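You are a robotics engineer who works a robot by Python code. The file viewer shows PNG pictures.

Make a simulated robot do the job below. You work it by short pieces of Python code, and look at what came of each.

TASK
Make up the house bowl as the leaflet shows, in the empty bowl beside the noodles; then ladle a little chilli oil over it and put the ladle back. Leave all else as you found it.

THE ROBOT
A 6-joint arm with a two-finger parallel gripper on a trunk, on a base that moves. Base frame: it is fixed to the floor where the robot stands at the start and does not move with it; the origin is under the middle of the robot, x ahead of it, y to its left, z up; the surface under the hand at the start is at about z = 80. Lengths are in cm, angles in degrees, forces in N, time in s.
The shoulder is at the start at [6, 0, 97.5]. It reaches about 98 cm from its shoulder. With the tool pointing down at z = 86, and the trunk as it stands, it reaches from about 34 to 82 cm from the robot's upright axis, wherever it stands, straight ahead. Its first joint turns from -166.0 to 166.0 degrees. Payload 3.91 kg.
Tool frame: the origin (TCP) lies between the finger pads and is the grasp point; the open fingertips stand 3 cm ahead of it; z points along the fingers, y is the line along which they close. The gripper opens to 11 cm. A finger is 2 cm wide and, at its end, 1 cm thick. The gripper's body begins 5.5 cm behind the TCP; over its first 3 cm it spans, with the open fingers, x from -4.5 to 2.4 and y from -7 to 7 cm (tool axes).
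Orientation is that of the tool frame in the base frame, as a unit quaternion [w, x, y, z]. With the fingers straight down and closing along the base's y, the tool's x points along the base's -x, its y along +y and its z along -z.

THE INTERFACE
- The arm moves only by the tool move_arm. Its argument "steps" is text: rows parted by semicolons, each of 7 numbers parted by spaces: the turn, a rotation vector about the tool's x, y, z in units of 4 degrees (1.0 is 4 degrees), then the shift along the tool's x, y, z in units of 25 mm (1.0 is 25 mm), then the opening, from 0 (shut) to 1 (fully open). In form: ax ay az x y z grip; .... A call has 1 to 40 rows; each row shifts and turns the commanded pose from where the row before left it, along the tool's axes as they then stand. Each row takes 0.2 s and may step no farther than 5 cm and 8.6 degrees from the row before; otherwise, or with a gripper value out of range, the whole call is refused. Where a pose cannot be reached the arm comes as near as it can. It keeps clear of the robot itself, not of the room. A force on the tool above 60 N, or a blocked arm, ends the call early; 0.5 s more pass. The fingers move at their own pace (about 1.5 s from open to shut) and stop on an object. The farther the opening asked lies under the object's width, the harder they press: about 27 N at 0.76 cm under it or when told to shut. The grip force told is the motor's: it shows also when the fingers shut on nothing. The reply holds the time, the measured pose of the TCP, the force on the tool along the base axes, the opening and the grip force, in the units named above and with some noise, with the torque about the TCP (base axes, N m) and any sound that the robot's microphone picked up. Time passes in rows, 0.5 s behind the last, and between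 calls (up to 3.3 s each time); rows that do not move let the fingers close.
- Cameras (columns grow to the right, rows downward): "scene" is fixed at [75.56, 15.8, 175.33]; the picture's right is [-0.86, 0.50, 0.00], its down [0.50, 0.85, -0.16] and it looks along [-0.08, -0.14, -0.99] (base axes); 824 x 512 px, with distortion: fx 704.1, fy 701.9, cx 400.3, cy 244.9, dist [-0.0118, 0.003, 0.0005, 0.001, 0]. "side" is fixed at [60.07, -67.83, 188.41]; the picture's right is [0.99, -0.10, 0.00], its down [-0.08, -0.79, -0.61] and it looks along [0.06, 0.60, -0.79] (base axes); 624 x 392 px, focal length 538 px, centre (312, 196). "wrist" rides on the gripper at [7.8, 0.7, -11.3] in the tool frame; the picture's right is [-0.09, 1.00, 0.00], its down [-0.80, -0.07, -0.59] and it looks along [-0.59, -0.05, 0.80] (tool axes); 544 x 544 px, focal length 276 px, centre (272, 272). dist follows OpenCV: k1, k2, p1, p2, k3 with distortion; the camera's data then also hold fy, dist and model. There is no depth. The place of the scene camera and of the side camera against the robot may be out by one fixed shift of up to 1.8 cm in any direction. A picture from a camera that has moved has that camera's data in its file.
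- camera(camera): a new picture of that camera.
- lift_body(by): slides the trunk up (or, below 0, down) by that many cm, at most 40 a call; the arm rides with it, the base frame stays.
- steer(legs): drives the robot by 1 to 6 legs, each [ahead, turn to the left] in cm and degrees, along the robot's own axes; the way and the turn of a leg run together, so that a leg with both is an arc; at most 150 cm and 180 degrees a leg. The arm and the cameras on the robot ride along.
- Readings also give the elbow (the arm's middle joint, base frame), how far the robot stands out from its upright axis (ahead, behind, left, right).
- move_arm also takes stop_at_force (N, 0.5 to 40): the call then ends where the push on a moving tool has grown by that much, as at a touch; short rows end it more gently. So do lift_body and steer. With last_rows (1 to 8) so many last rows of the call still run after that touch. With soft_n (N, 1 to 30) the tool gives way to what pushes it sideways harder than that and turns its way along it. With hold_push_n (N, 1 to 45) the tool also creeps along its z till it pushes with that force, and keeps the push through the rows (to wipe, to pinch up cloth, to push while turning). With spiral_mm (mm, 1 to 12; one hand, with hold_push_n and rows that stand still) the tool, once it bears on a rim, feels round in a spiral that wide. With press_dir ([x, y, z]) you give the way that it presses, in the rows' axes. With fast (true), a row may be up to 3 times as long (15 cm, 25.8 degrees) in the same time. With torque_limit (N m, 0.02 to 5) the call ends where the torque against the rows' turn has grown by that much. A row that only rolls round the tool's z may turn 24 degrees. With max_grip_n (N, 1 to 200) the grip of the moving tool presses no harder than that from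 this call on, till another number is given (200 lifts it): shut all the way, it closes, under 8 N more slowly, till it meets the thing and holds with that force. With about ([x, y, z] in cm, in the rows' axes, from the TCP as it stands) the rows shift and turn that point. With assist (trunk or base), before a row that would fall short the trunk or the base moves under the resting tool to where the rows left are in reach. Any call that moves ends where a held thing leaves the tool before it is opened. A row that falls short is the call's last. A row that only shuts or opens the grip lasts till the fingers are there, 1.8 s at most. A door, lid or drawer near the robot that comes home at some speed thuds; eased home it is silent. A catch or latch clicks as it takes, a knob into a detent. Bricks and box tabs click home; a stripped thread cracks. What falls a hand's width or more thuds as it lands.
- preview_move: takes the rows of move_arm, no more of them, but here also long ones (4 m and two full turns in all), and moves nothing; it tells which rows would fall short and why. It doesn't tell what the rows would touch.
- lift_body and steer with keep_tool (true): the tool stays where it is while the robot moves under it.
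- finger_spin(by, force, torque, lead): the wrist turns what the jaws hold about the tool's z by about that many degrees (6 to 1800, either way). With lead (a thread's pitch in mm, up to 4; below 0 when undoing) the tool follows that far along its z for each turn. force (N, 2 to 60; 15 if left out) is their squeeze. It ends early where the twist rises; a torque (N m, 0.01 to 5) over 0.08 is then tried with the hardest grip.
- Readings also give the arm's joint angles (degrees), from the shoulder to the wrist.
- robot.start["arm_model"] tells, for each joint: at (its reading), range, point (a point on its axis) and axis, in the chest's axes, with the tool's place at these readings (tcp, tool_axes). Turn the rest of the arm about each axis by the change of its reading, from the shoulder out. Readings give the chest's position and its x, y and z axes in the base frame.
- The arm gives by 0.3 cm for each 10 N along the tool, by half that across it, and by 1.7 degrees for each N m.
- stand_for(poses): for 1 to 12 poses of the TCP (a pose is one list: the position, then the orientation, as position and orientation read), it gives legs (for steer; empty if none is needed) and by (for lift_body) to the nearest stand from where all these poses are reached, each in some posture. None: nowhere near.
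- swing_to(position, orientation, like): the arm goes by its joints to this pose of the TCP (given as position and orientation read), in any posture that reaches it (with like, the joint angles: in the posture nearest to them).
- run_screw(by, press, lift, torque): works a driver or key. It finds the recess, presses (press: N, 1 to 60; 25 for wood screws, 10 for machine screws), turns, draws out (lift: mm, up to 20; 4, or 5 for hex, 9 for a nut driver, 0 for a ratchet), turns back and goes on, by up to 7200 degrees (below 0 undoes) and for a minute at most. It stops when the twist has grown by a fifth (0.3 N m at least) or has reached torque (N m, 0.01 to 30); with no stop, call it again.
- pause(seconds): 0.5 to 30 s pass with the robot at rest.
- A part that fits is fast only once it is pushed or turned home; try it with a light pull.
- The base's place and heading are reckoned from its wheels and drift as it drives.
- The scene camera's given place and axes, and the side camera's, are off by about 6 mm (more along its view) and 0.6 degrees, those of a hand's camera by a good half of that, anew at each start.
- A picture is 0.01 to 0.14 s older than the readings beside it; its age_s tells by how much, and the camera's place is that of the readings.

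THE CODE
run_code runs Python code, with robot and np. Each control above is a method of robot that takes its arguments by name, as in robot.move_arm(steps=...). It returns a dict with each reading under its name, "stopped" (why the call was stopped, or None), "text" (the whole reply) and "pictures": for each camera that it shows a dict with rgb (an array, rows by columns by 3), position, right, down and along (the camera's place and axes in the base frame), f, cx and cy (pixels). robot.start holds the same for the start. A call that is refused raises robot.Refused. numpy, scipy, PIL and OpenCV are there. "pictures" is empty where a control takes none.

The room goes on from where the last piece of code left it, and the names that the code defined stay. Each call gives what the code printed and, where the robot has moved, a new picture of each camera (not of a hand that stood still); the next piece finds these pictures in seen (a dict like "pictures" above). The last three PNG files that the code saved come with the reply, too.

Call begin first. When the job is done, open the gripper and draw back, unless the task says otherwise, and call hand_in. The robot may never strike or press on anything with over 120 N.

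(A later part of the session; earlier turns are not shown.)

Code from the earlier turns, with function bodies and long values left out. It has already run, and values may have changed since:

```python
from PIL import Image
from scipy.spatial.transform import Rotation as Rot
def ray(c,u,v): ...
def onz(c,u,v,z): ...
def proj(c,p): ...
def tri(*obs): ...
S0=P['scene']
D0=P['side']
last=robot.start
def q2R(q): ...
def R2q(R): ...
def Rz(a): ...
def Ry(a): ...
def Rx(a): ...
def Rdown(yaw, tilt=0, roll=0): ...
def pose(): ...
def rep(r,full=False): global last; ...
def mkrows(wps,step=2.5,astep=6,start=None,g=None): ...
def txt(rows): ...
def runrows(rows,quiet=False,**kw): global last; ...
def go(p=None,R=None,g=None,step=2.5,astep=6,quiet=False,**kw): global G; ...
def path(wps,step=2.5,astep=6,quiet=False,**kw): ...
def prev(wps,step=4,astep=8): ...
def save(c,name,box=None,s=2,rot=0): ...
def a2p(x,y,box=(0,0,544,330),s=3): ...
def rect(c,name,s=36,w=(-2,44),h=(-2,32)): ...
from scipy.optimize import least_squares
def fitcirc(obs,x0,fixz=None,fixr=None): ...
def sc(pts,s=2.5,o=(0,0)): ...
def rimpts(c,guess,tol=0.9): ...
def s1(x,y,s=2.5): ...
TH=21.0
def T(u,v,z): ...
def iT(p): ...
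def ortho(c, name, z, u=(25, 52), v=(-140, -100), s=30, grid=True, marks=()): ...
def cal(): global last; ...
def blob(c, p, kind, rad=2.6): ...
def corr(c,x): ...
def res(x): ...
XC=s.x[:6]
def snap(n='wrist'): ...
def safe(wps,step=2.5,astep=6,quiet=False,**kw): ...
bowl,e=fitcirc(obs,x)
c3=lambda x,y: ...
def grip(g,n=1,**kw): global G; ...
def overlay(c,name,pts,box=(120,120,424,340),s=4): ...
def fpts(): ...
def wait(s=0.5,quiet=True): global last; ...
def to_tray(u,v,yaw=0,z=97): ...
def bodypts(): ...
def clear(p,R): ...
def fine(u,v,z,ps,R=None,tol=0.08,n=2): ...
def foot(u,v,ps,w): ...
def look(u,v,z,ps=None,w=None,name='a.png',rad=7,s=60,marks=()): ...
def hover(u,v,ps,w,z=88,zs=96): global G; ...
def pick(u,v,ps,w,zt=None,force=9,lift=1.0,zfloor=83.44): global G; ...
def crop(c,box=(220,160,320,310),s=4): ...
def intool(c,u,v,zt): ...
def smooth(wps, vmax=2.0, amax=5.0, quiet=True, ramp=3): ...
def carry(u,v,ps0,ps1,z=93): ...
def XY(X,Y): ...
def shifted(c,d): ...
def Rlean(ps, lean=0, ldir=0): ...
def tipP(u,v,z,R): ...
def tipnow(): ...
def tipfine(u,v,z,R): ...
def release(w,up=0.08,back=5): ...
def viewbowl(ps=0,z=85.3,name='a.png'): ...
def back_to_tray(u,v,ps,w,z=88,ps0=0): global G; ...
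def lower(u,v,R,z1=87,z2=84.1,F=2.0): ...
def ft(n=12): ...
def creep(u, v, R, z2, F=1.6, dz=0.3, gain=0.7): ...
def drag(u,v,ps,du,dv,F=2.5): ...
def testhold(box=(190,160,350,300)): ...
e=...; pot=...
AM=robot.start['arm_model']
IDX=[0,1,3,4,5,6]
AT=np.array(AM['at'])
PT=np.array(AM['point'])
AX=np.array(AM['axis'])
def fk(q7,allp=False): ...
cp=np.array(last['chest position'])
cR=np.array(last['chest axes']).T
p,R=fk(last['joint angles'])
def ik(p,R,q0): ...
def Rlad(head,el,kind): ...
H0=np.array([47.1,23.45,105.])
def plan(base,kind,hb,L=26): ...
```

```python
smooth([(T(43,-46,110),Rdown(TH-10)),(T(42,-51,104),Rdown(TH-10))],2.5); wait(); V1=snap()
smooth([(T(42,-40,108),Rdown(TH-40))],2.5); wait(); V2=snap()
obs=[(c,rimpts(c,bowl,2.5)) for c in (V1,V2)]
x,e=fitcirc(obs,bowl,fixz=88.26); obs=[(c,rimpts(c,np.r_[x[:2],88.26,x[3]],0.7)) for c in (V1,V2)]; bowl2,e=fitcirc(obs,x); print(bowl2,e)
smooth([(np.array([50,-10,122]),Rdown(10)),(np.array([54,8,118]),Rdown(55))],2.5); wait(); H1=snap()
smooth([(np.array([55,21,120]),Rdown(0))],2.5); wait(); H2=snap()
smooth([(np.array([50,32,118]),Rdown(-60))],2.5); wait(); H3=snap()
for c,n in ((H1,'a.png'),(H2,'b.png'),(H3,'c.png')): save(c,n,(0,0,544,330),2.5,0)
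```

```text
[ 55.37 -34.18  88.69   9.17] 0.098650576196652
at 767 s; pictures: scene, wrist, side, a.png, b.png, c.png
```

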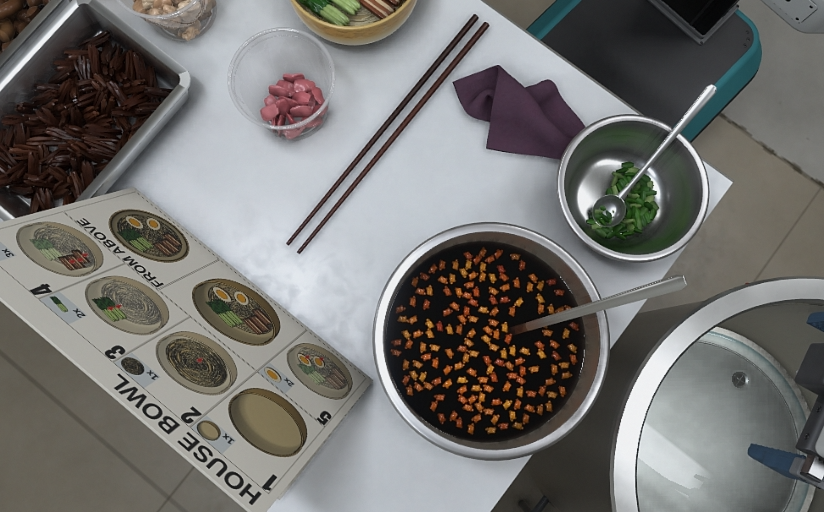

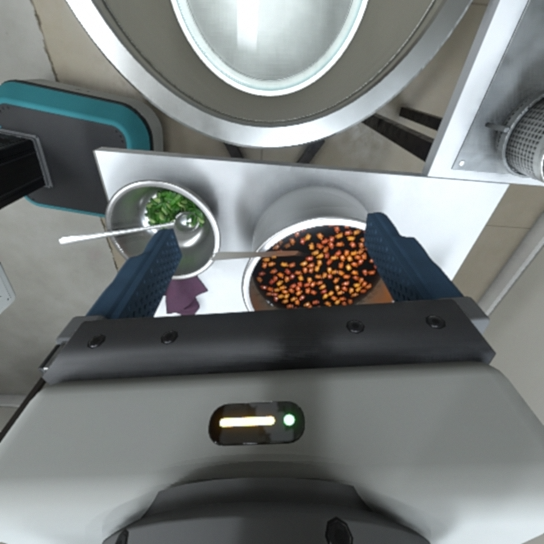

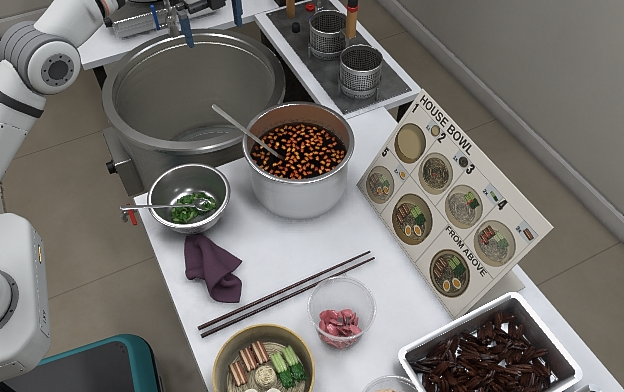

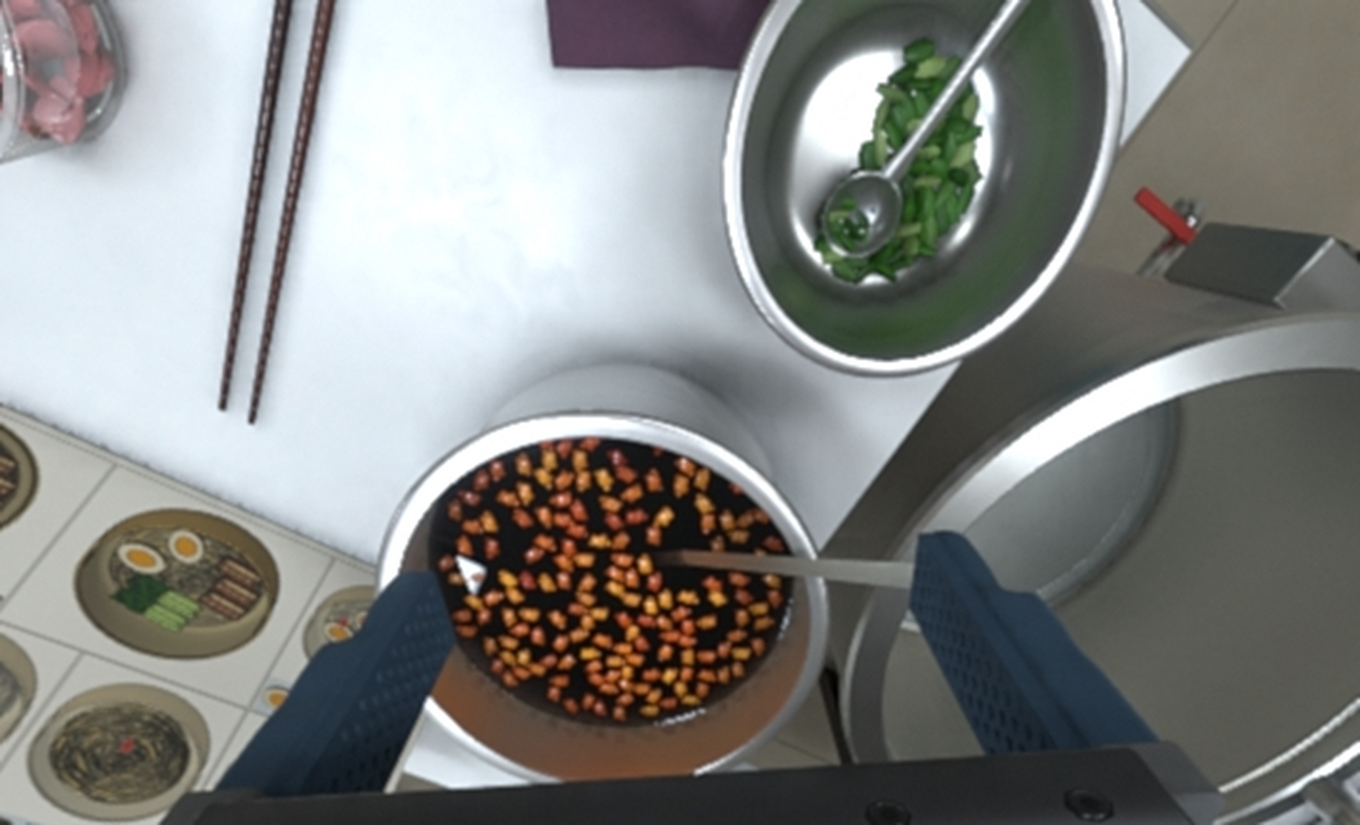

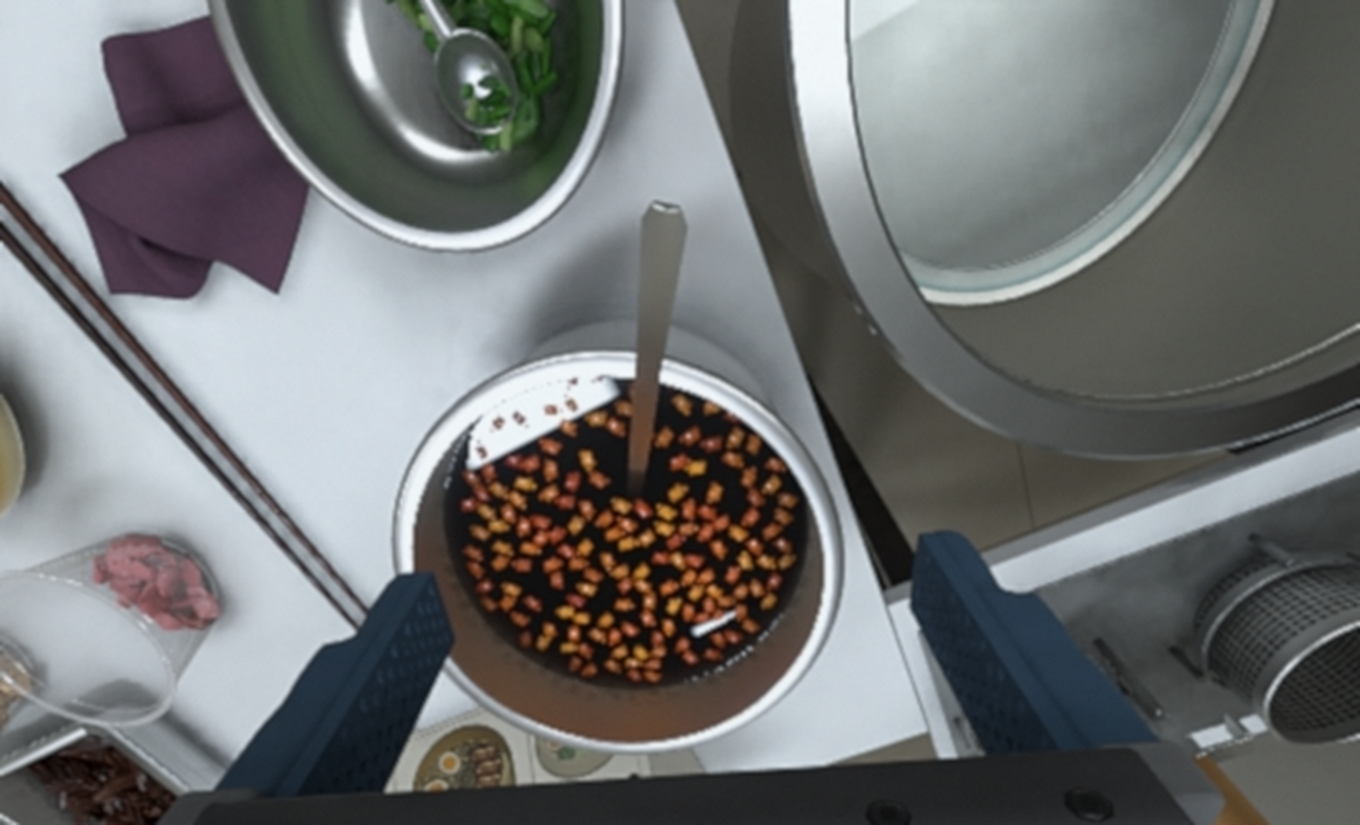

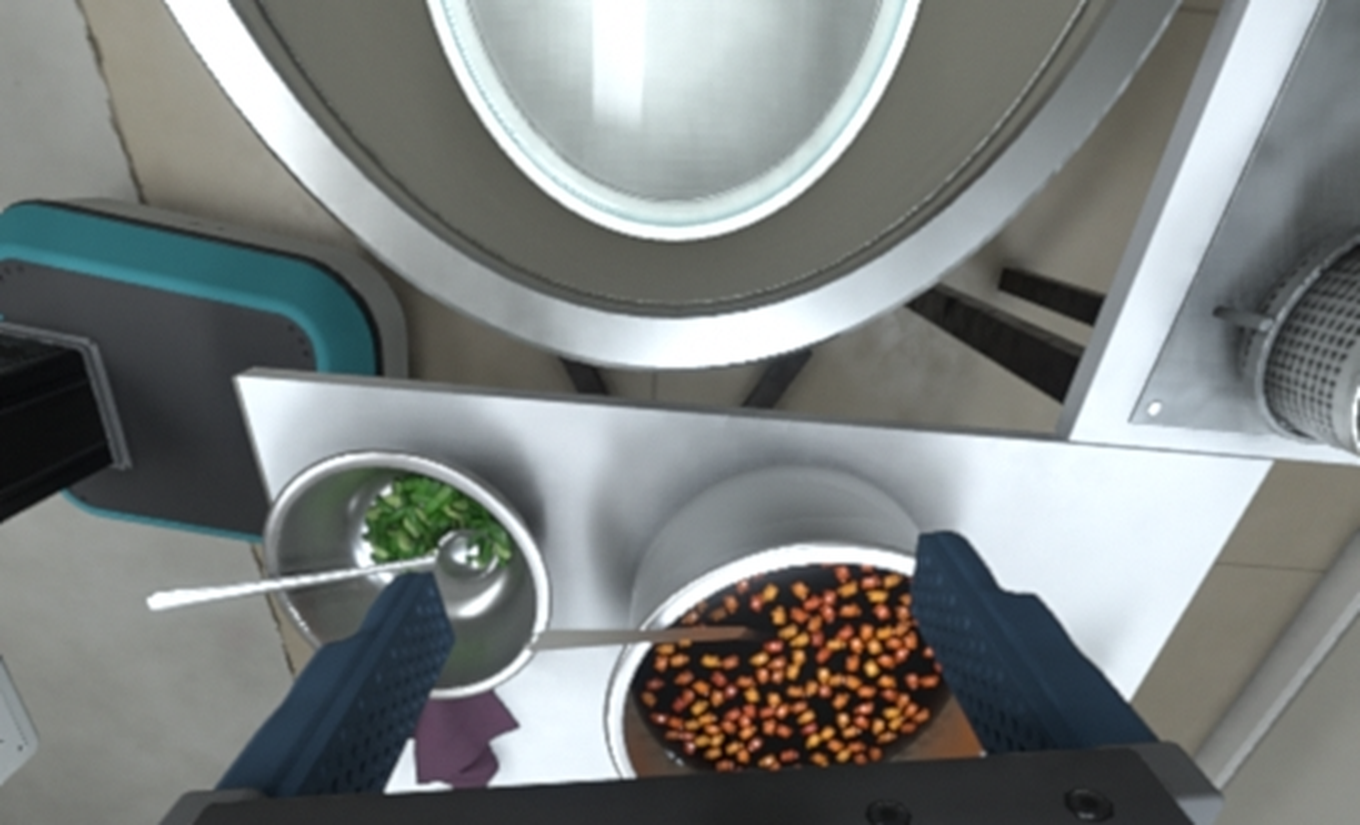

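```python
def plane(c,a,b):
    o,d1=ray(c,*a); _,d2=ray(c,*b); n=np.cross(d1,d2); n/=np.linalg.norm(n); return n,n@o
PL=[plane(H1,s1(680,558),s1(905,575)),plane(H2,s1(665,220),s1(638,480)),plane(H3,s1(550,641),s1(745,633))]
N=np.array([p[0] for p in PL]); D=np.array([p[1] for p in PL])
hd=np.linalg.svd(N)[2][-1]; hd*=-np.sign(hd[2])
tipH,res_=tri((H2,*s1(666,204)),(H3,*s1(530,642))); print(tipH,res_)
h0=np.linalg.lstsq(np.vstack([N,hd]),np.r_[D,hd@tipH],rcond=None)[0]; print(h0,hd,N@h0-D,np.degrees(np.arctan2(hd[1],hd[0])),np.degrees(np.arcsin(-hd[2])))
pot,e=fitcirc([(H1,sc([(378,570),(450,455),(600,411),(760,470),(830,620),(760,745)])),(H2,sc([(393,530),(450,402),(600,350),(770,410),(845,560),(770,712),(640,753),(490,715)])),(H3,sc([(604,720),(680,590),(830,542)]))],[65,20,96,13]); print('pot',pot,e)
print('oil',fitcirc([(H1,sc([(430,540),(620,727),(790,600),(500,685)])),(H2,sc([(444,515),(640,686),(808,530),(520,645),(770,625)]))],[65,20,90,12]))
print('flake',tri((H1,*s1(664,517)),(H2,*s1(587,462))))
def online(c,u,v):
    o,d=ray(c,u,v); A=np.stack([hd,-d],1); s=np.linalg.lstsq(A,o-h0,rcond=None)[0]; return s[0],h0+hd*s[0]
print('entry',online(H2,*s1(638,483)),online(H1,*s1(672,557)),online(H3,*s1(755,633)))
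o,d1=ray(H2,*s1(641,228)); _,d2=ray(H2,*s1(687,230)); print('width',np.linalg.norm(d1-d2)*np.linalg.norm(h0+hd-o))
```

```text
[ 48.1   21.29 104.24] [0.01 0.01]
[ 48.    21.25 104.16] [ 0.67 -0.17 -0.72] [ 0.06  0.08 -0.05] -13.853712143045065 46.16891204363192
pot [66.53 16.55 95.84 12.94] 0.14373258074199302
oil (array([66.53, 16.61, 89.32, 11.83]), np.float64(0.11584190876078203))
flake (array([60.77, 14.89, 89.72]), array([0.13, 0.13]))
entry (np.float64(22.380529176534633), array([63.05, 17.54, 88.01])) (np.float64(21.43074534278695), array([62.41, 17.7 , 88.7 ])) (np.float64(22.652703595661446), array([63.23, 17.49, 87.82]))
width 1.5649674744827244
at 767 s; pictures: none, as the robot has not moved
```

```python
HEAD,EL=-13.9,46.2
def plan(zc,keys,kind='b2',q0=(-40,10,0,100,-50,50,0)):
    cp=np.array(last['chest position']).copy(); cp[2]=zc; cR=np.array(last['chest axes']).T
    q=np.array(q0,float); out=[]
    for i,k in enumerate(keys):
        for t in (np.linspace(0,1,5)[1:] if i else [1]):
            k0=keys[max(i-1,0)]; c=k0[0]+(k[0]-k0[0])*t; R=Rlad(k0[1]+(k[1]-k0[1])*t,k0[2]+(k[2]-k0[2])*t,kind)
            q,e=ik(cR.T@(c-R[:,2]*26-cp),cR.T@R,q)
        out.append(np.r_[q[IDX],e])
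    return np.array(out).round(0)
cup=h0+hd*30
keys=[(cup-hd*10,HEAD,EL),(cup,HEAD,EL),(cup+[-2,0,20],HEAD,EL),(np.array([58,-10,104]),-15,46),(np.array([54,-33,96]),-20,46),(np.array([55,-34,93]),-20,75),(np.array([55,-34,93]),-20,105)]
for zc in (95,100,107.7): print(zc);print(plan(zc,keys))
```

```text
95
[[-41.  18.  92. -47.  61.  -1.   0.]
 [-34.  25.  93. -51.  52.   1.   0.]
 [-36.  19.  70. -40.  73. -20.   0.]
 [-15. -15. 106. -35.  59. -35.   0.]
 [ 27. -24. 126.  -9.  35. -78.   0.]
 [ 31.   7.  84.  -1.  75. -87.   0.]
 [ 32.  52.  11.   1. 128. -88.   4.]]
100
[[-41.  20.  97. -50.  57.   5.   0.]
 [-34.  28.  96. -56.  48.   8.   0.]
 [-36.  18.  78. -42.  67. -15.   0.]
 [-15. -15. 114. -38.  53. -30.   0.]
 [ 27. -23. 133. -11.  27. -75.   0.]
 [ 31.   6.  92.  -1.  67. -87.   0.]
 [ 32.  56.  11.   1. 127. -88.   2.]]
107.7
[[-41.  24. 103. -57.  51.  16.   0.]
 [-34.  34. 100. -64.  43.  20.   0.]
 [-36.  20.  88. -46.  59.  -6.   0.]
 [-15. -13. 125. -45.  44. -19.   0.]
 [ 27. -18. 142. -22.  13. -63.   0.]
 [ 31.   8. 102.  -1.  55. -87.   0.]
 [ 32.  50.  35.   1. 110. -88.   0.]]
at 767 s; pictures: none, as the robot has not moved
```

```python
G=4.5/11
smooth([(np.array([45,22,122]),Rdown(0))],2.5,7)
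rep(robot.lift_body(by=-8,keep_tool=True))
RL=Rlad(HEAD,EL,'b2')
smooth([(np.array([44,22,121]),Rlad(HEAD,85,'b2')),(h0-hd*12,RL),(h0-hd*6,RL)],1.5,6); wait(); rep(last)
c=snap(); overlay(c,'a.png',[h0+hd*s for s in (0,2,4,6,8,10,14,18,21)],box=(150,80,400,300))
```

```text
t 771.7 p [44.96, 22.07, 122.12] z [ 0.01  0.   -1.  ] y [0. 1. 0.] F [-1.1, -0.5, 0.8] T [-0.01, -0.01, -0.01] op 4.58 ff 0.0 J [-26.9, 29.8, 0.0, 50.5, 0.0, 99.5, 41.3] stop None
t 777.8 p [43.78, 22.35, 108.45] z [ 0.67 -0.17 -0.73] y [-0.71  0.17 -0.69] F [0.5, -0.2, -0.3] T [0.0, -0.01, 0.02] op 4.54 ff 0.1 J [-40.8, 19.4, 0.0, 96.8, -49.8, 57.2, 4.5] stop None
   | mean force: [0.16, 0.03, 0.28]
at 778 s; pictures: scene, wrist, side, a.png
```

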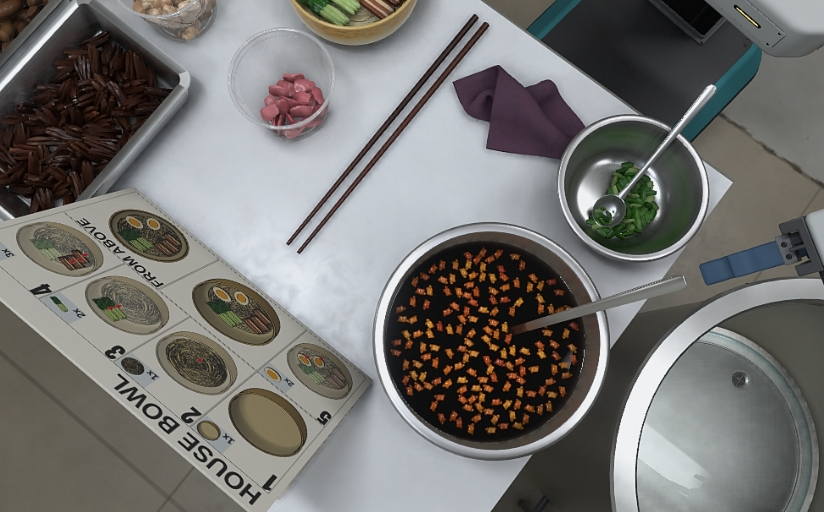

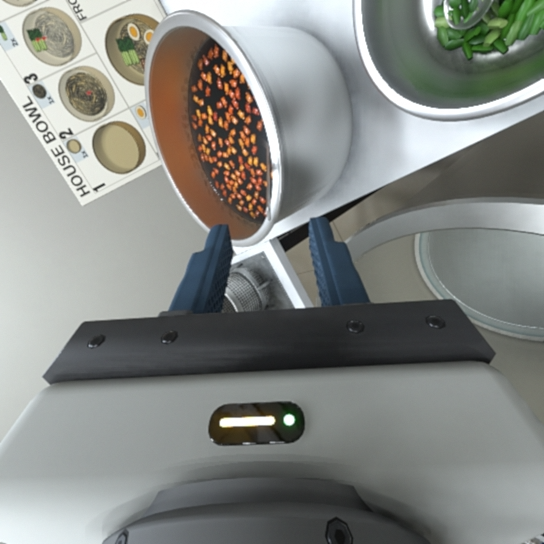

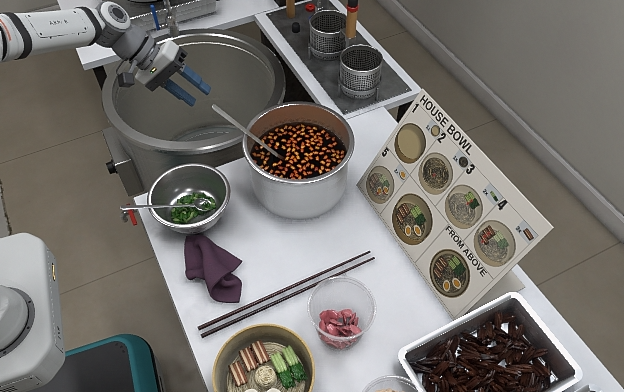

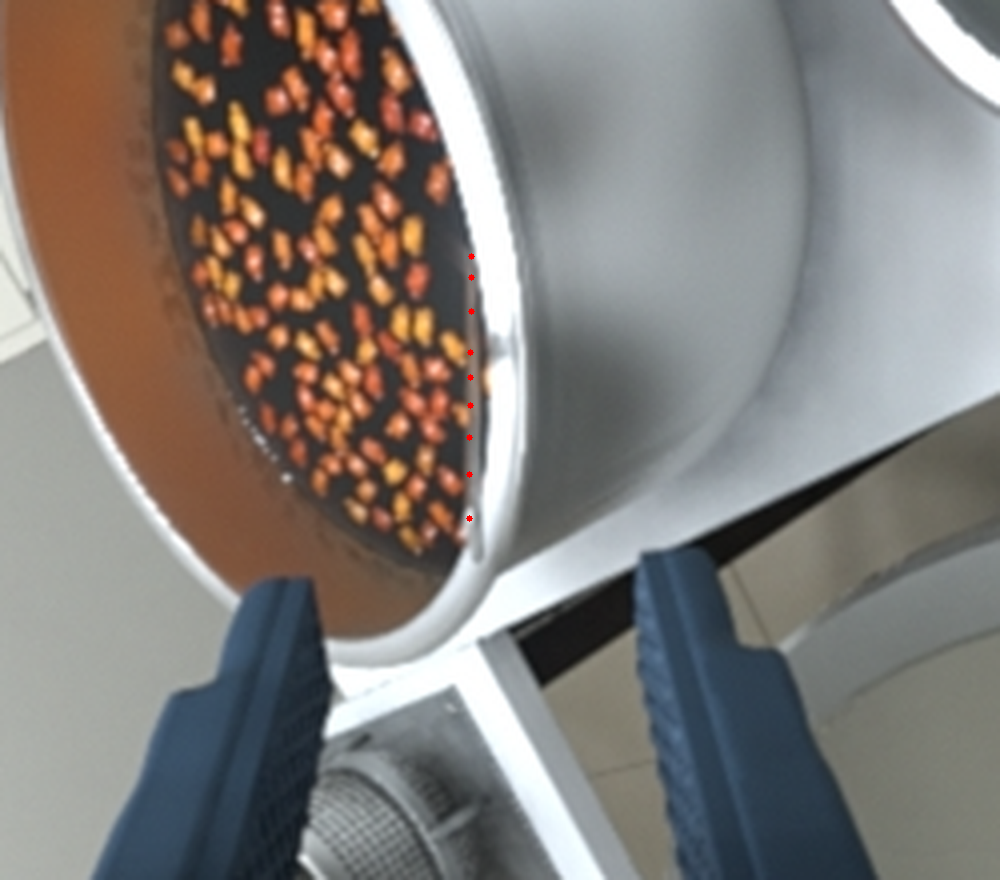

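```python
Pg=h0+hd*4.0+RL[:,1]*0.08
r=safe([(Pg,RL)],step=0.5,stop_at_force=3); wait()
c=snap(); overlay(c,'a.png',[h0+hd*s for s in (0,2,4,6,8,10,14,18,21)],box=(150,100,400,330))
save(snap('scene'),'b.png',(500,200,824,400),4)
print(RL.T@(pose()[0]-Pg))
```

```text
t 782.5 p [50.74, 20.48, 101.3] z [ 0.67 -0.17 -0.72] y [-0.7   0.17 -0.69] F [-0.7, 0.3, 0.3] T [0.0, -0.02, -0.02] op 4.54 ff 0.0 J [-33.9, 27.4, 0.0, 96.5, -55.7, 47.8, 8.1] stop None
   | joints allow a turn about the tool's z of: [160.0, -180.0]
[ 0.07 -0.13  0.08]
at 783 s; pictures: scene, wrist, side, a.png, b.png
```

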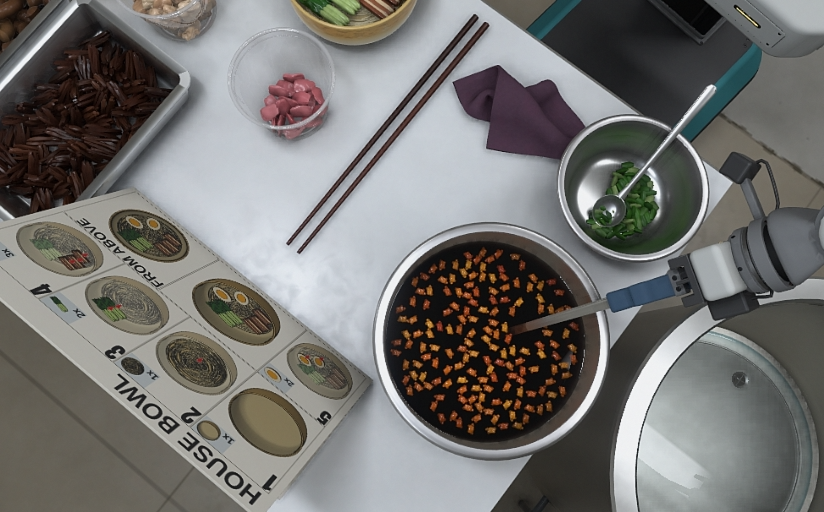

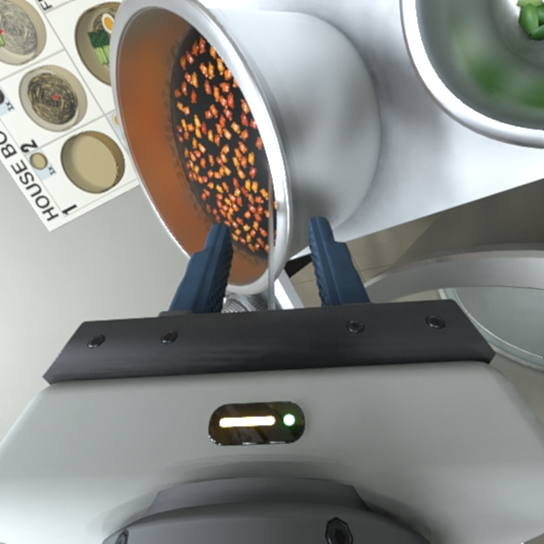

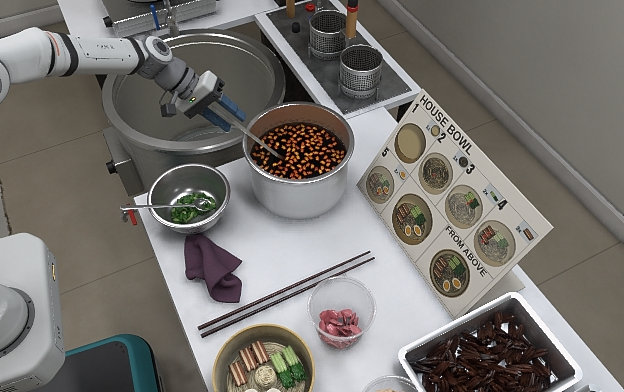

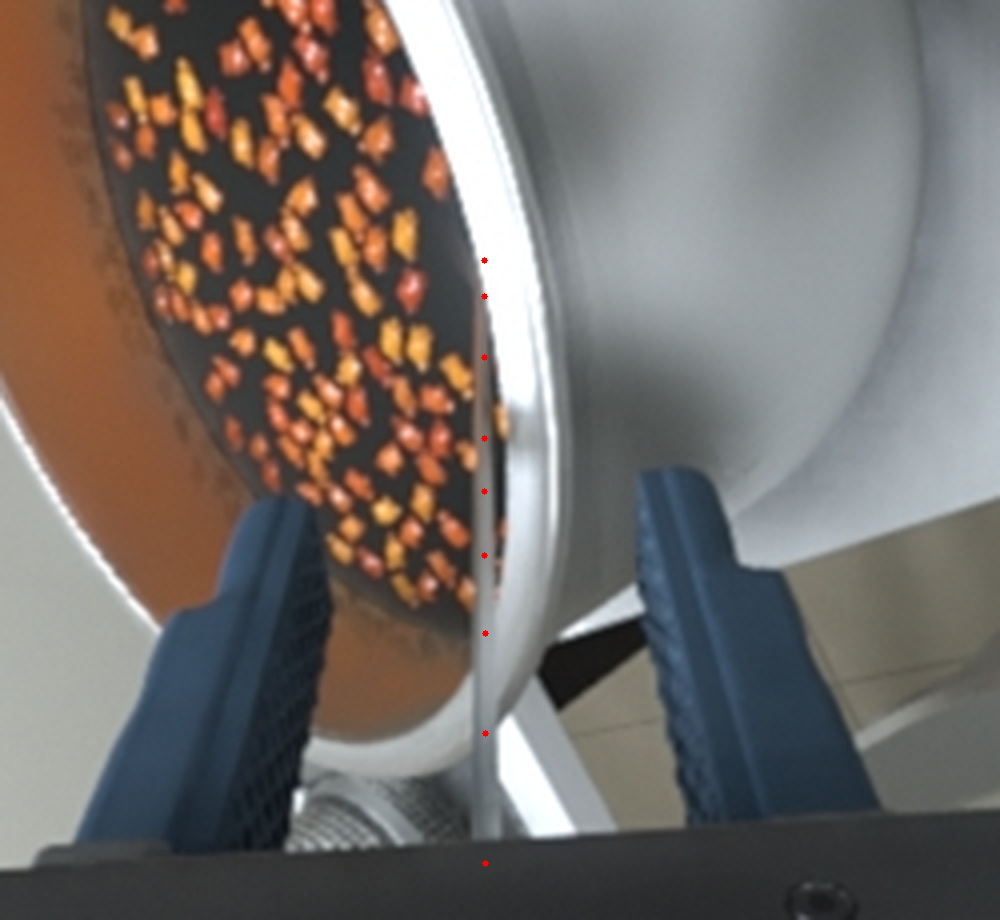

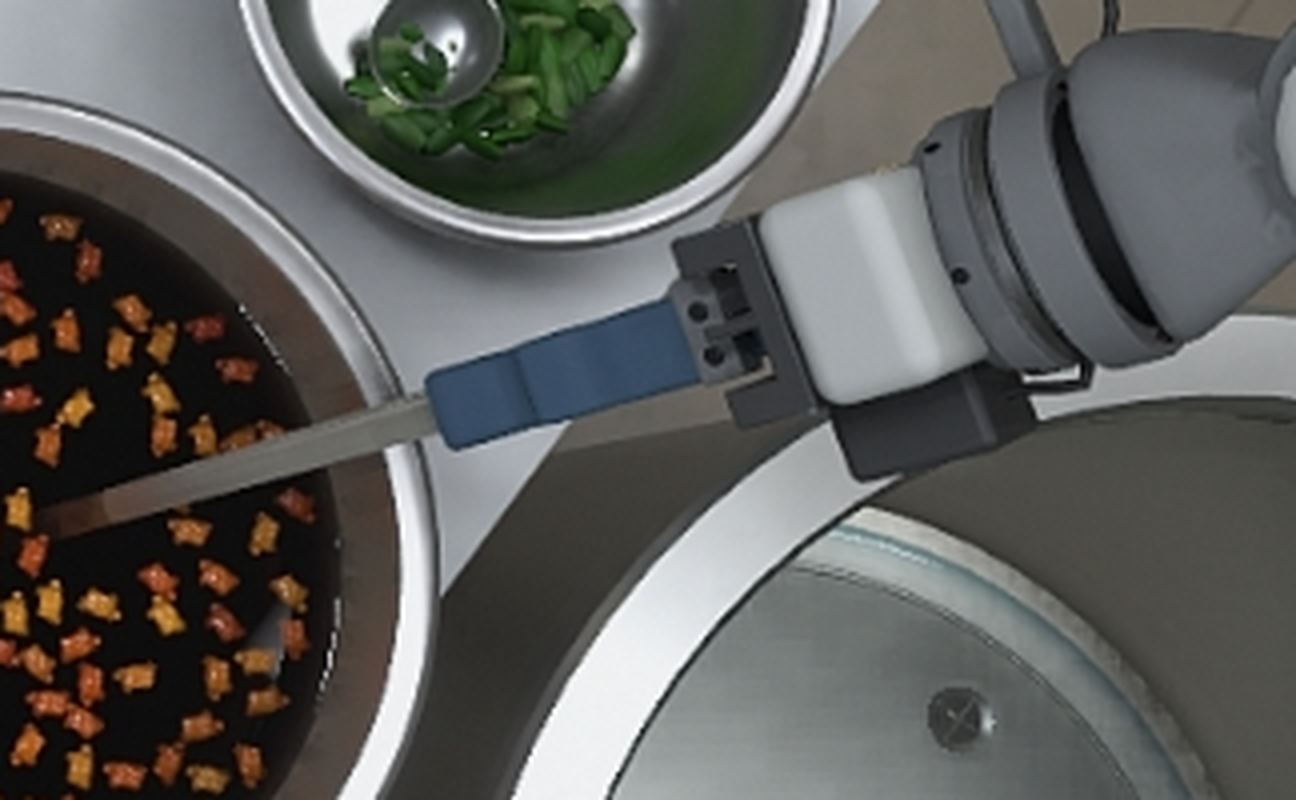

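```python
def ftb(n=10,s=0.5):
    F=[];M=[]
    for i in range(n):
        r=wait(s); F.append(r['mean force']); M.append(r['torque'])
    return np.mean(F,0),np.mean(M,0)*100
Fz0,Mz0=ftb(12); print('empty',Fz0,Mz0)
grip(1.2/11,quiet=True)
grip(0,max_grip_n=200); wait(1,False)
PG,RG_=pose(); print(PG)
r=safe([(PG+[0,0,2],RL)],step=0.3,stop_at_force=10)
print('held',ftb(8))
```

```text
empty [-0.    0.06 -0.01] [ 1.08 -0.25  0.5 ]
t 792.1 p [50.72, 20.54, 101.35] z [ 0.67 -0.17 -0.72] y [-0.7   0.17 -0.69] F [-0.9, -0.2, 0.0] T [-0.02, -0.09, -0.02] op 0.27 ff 26.8 J [-34.0, 27.4, 0.0, 96.5, -55.9, 47.8, 8.3] stop None
   | mean force: [0.39, 0.19, 0.18]
   | joints allow a turn about the tool's z of: [160.0, -180.0]
t 793.2 p [50.73, 20.53, 101.35] z [ 0.67 -0.17 -0.72] y [-0.7   0.17 -0.69] F [-0.7, -1.0, 0.5] T [-0.01, -0.1, 0.01] op 0.27 ff 26.6 J [-34.0, 27.4, 0.0, 96.5, -55.9, 47.8, 8.3] stop None
   | mean force: [-0.21, 0.21, 0.26]
[ 50.73  20.53 101.35]
t 795.3 p [50.74, 20.44, 103.39] z [ 0.67 -0.16 -0.73] y [-0.71  0.17 -0.69] F [-0.4, -0.2, -1.4] T [0.03, 0.1, 0.03] op 0.27 ff 26.7 J [-33.7, 25.8, 0.0, 95.3, -53.4, 48.5, 4.6] stop None
   | joints allow a turn about the tool's z of: [160.0, -170.0]
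held (array([-0.11, -0.12, -0.81]), array([ 2.5 , 10.12,  0.25]))
at 800 s; pictures: scene, wrist, side
```

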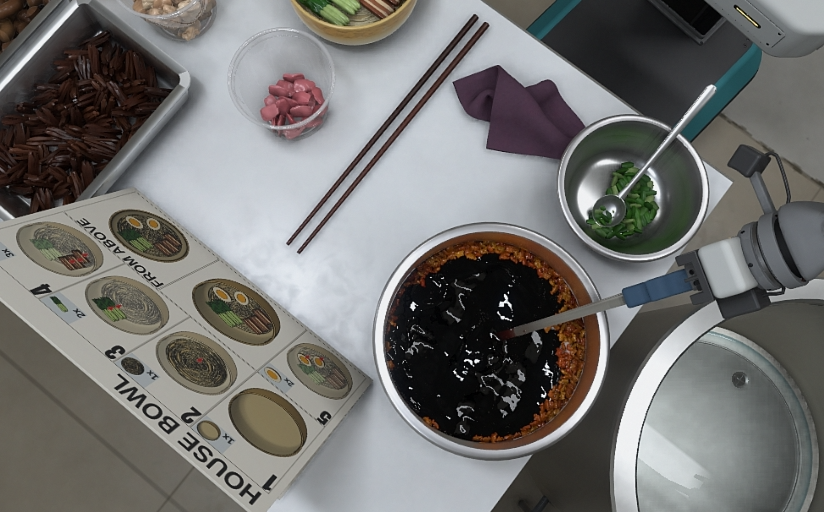

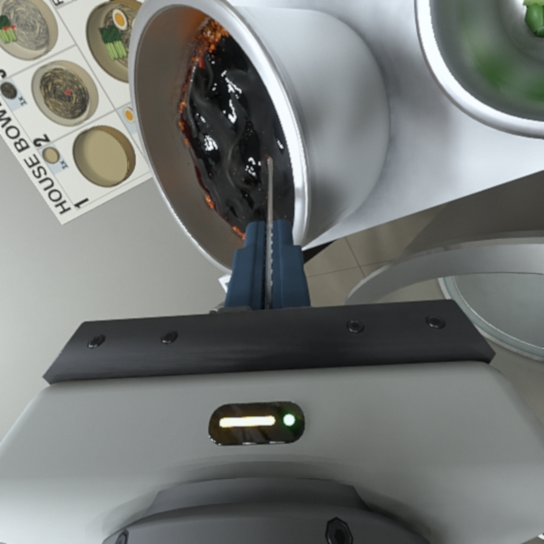

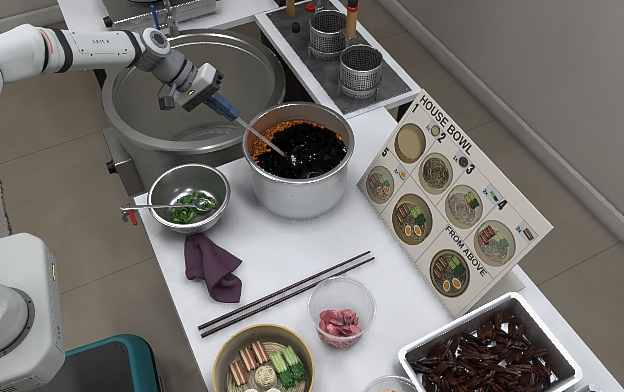

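```python
import time
ims=[]
for i in range(3):
    t0=time.time(); ims.append(crop(snap('scene'),(360,210,620,470),2)); wait(2); print(time.time()-t0,last['mean force'])
Image.fromarray(np.hstack(ims)).save('a.png')
```

```text
270.686399936676 [0.02, 0.09, -0.81]
149.18672108650208 [-0.05, -0.08, -0.81]
124.65146374702454 [-0.08, -0.08, -0.81]
at 810 s; pictures: scene, wrist, side, a.png
```

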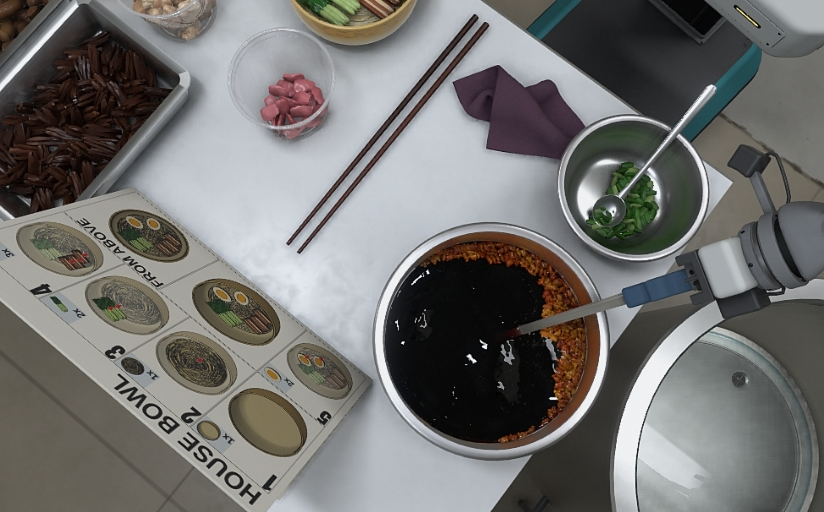

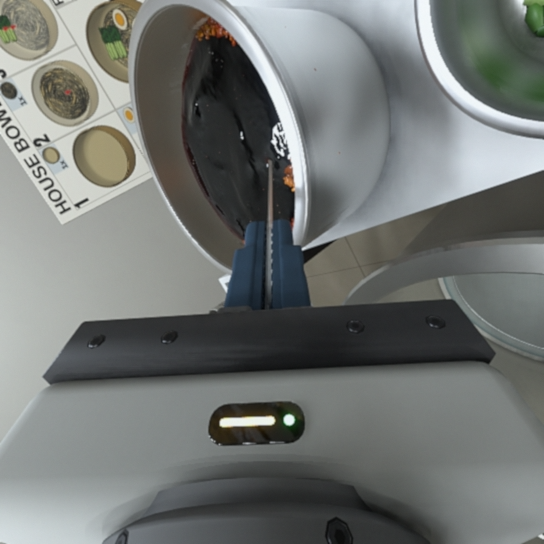

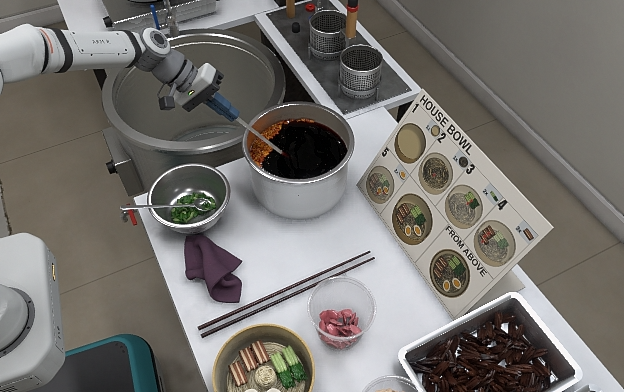

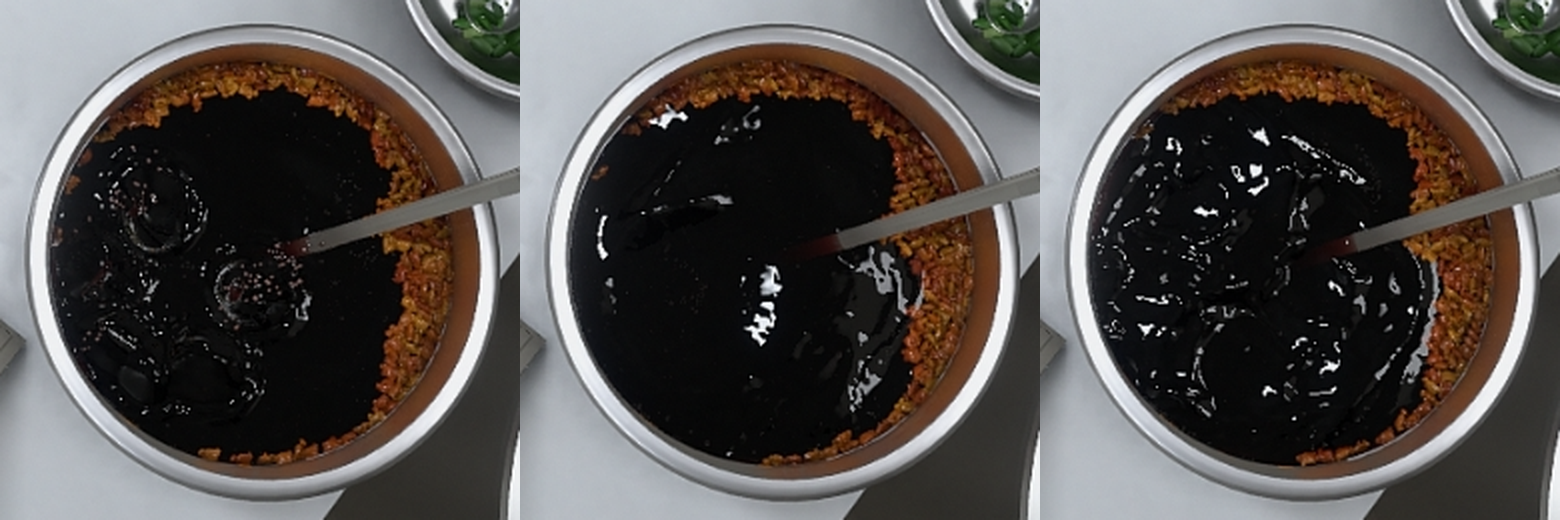

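```python
t0=time.time()
smooth([(PG+[-1.2,0.3,13],RL)],0.7,3); rep(last)
print(time.time()-t0)
```

```text
t 818.1 p [49.4, 20.89, 114.32] z [ 0.68 -0.17 -0.72] y [-0.7   0.18 -0.7 ] F [-0.4, -0.3, -1.8] T [0.02, 0.19, -0.02] op 0.29 ff 27.1 J [-35.2, 20.3, 0.0, 86.3, -46.1, 59.7, -7.2] stop None
   | joints allow a turn about the tool's z of: [180.0, -160.0]
335.79423546791077
at 818 s; pictures: scene, wrist, side
```

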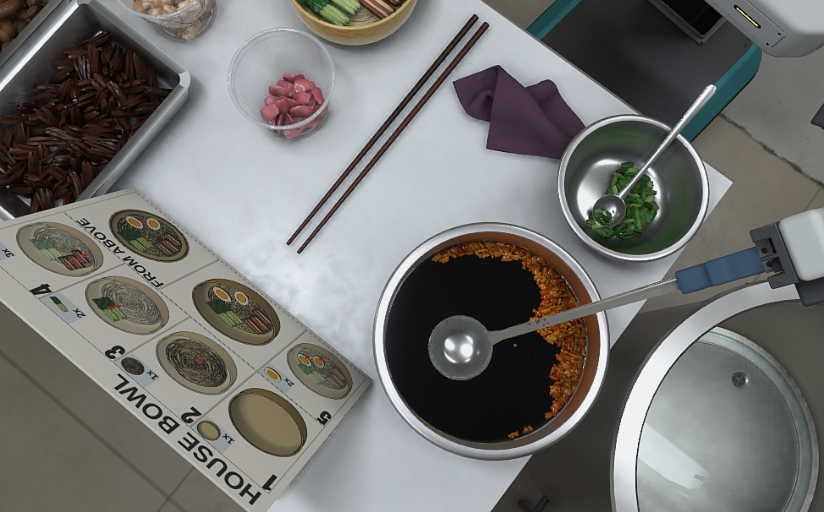

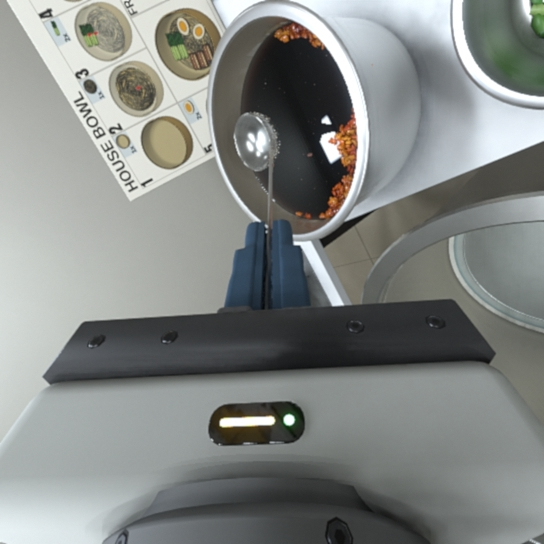

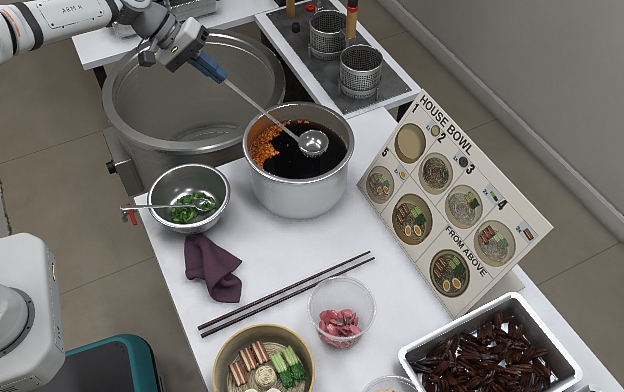

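```python
SA=dict(seen); SA['wrist']=corr(seen['wrist'],XC); PA=pose()
save(SA['scene'],'a.png',(400,290,560,400),8); save(SA['side'],'b.png',(275,115,345,175),14); save(SA['wrist'],'c.png',(215,95,305,205),10)
```

```text
at 818 s; pictures: a.png, b.png, c.png
```

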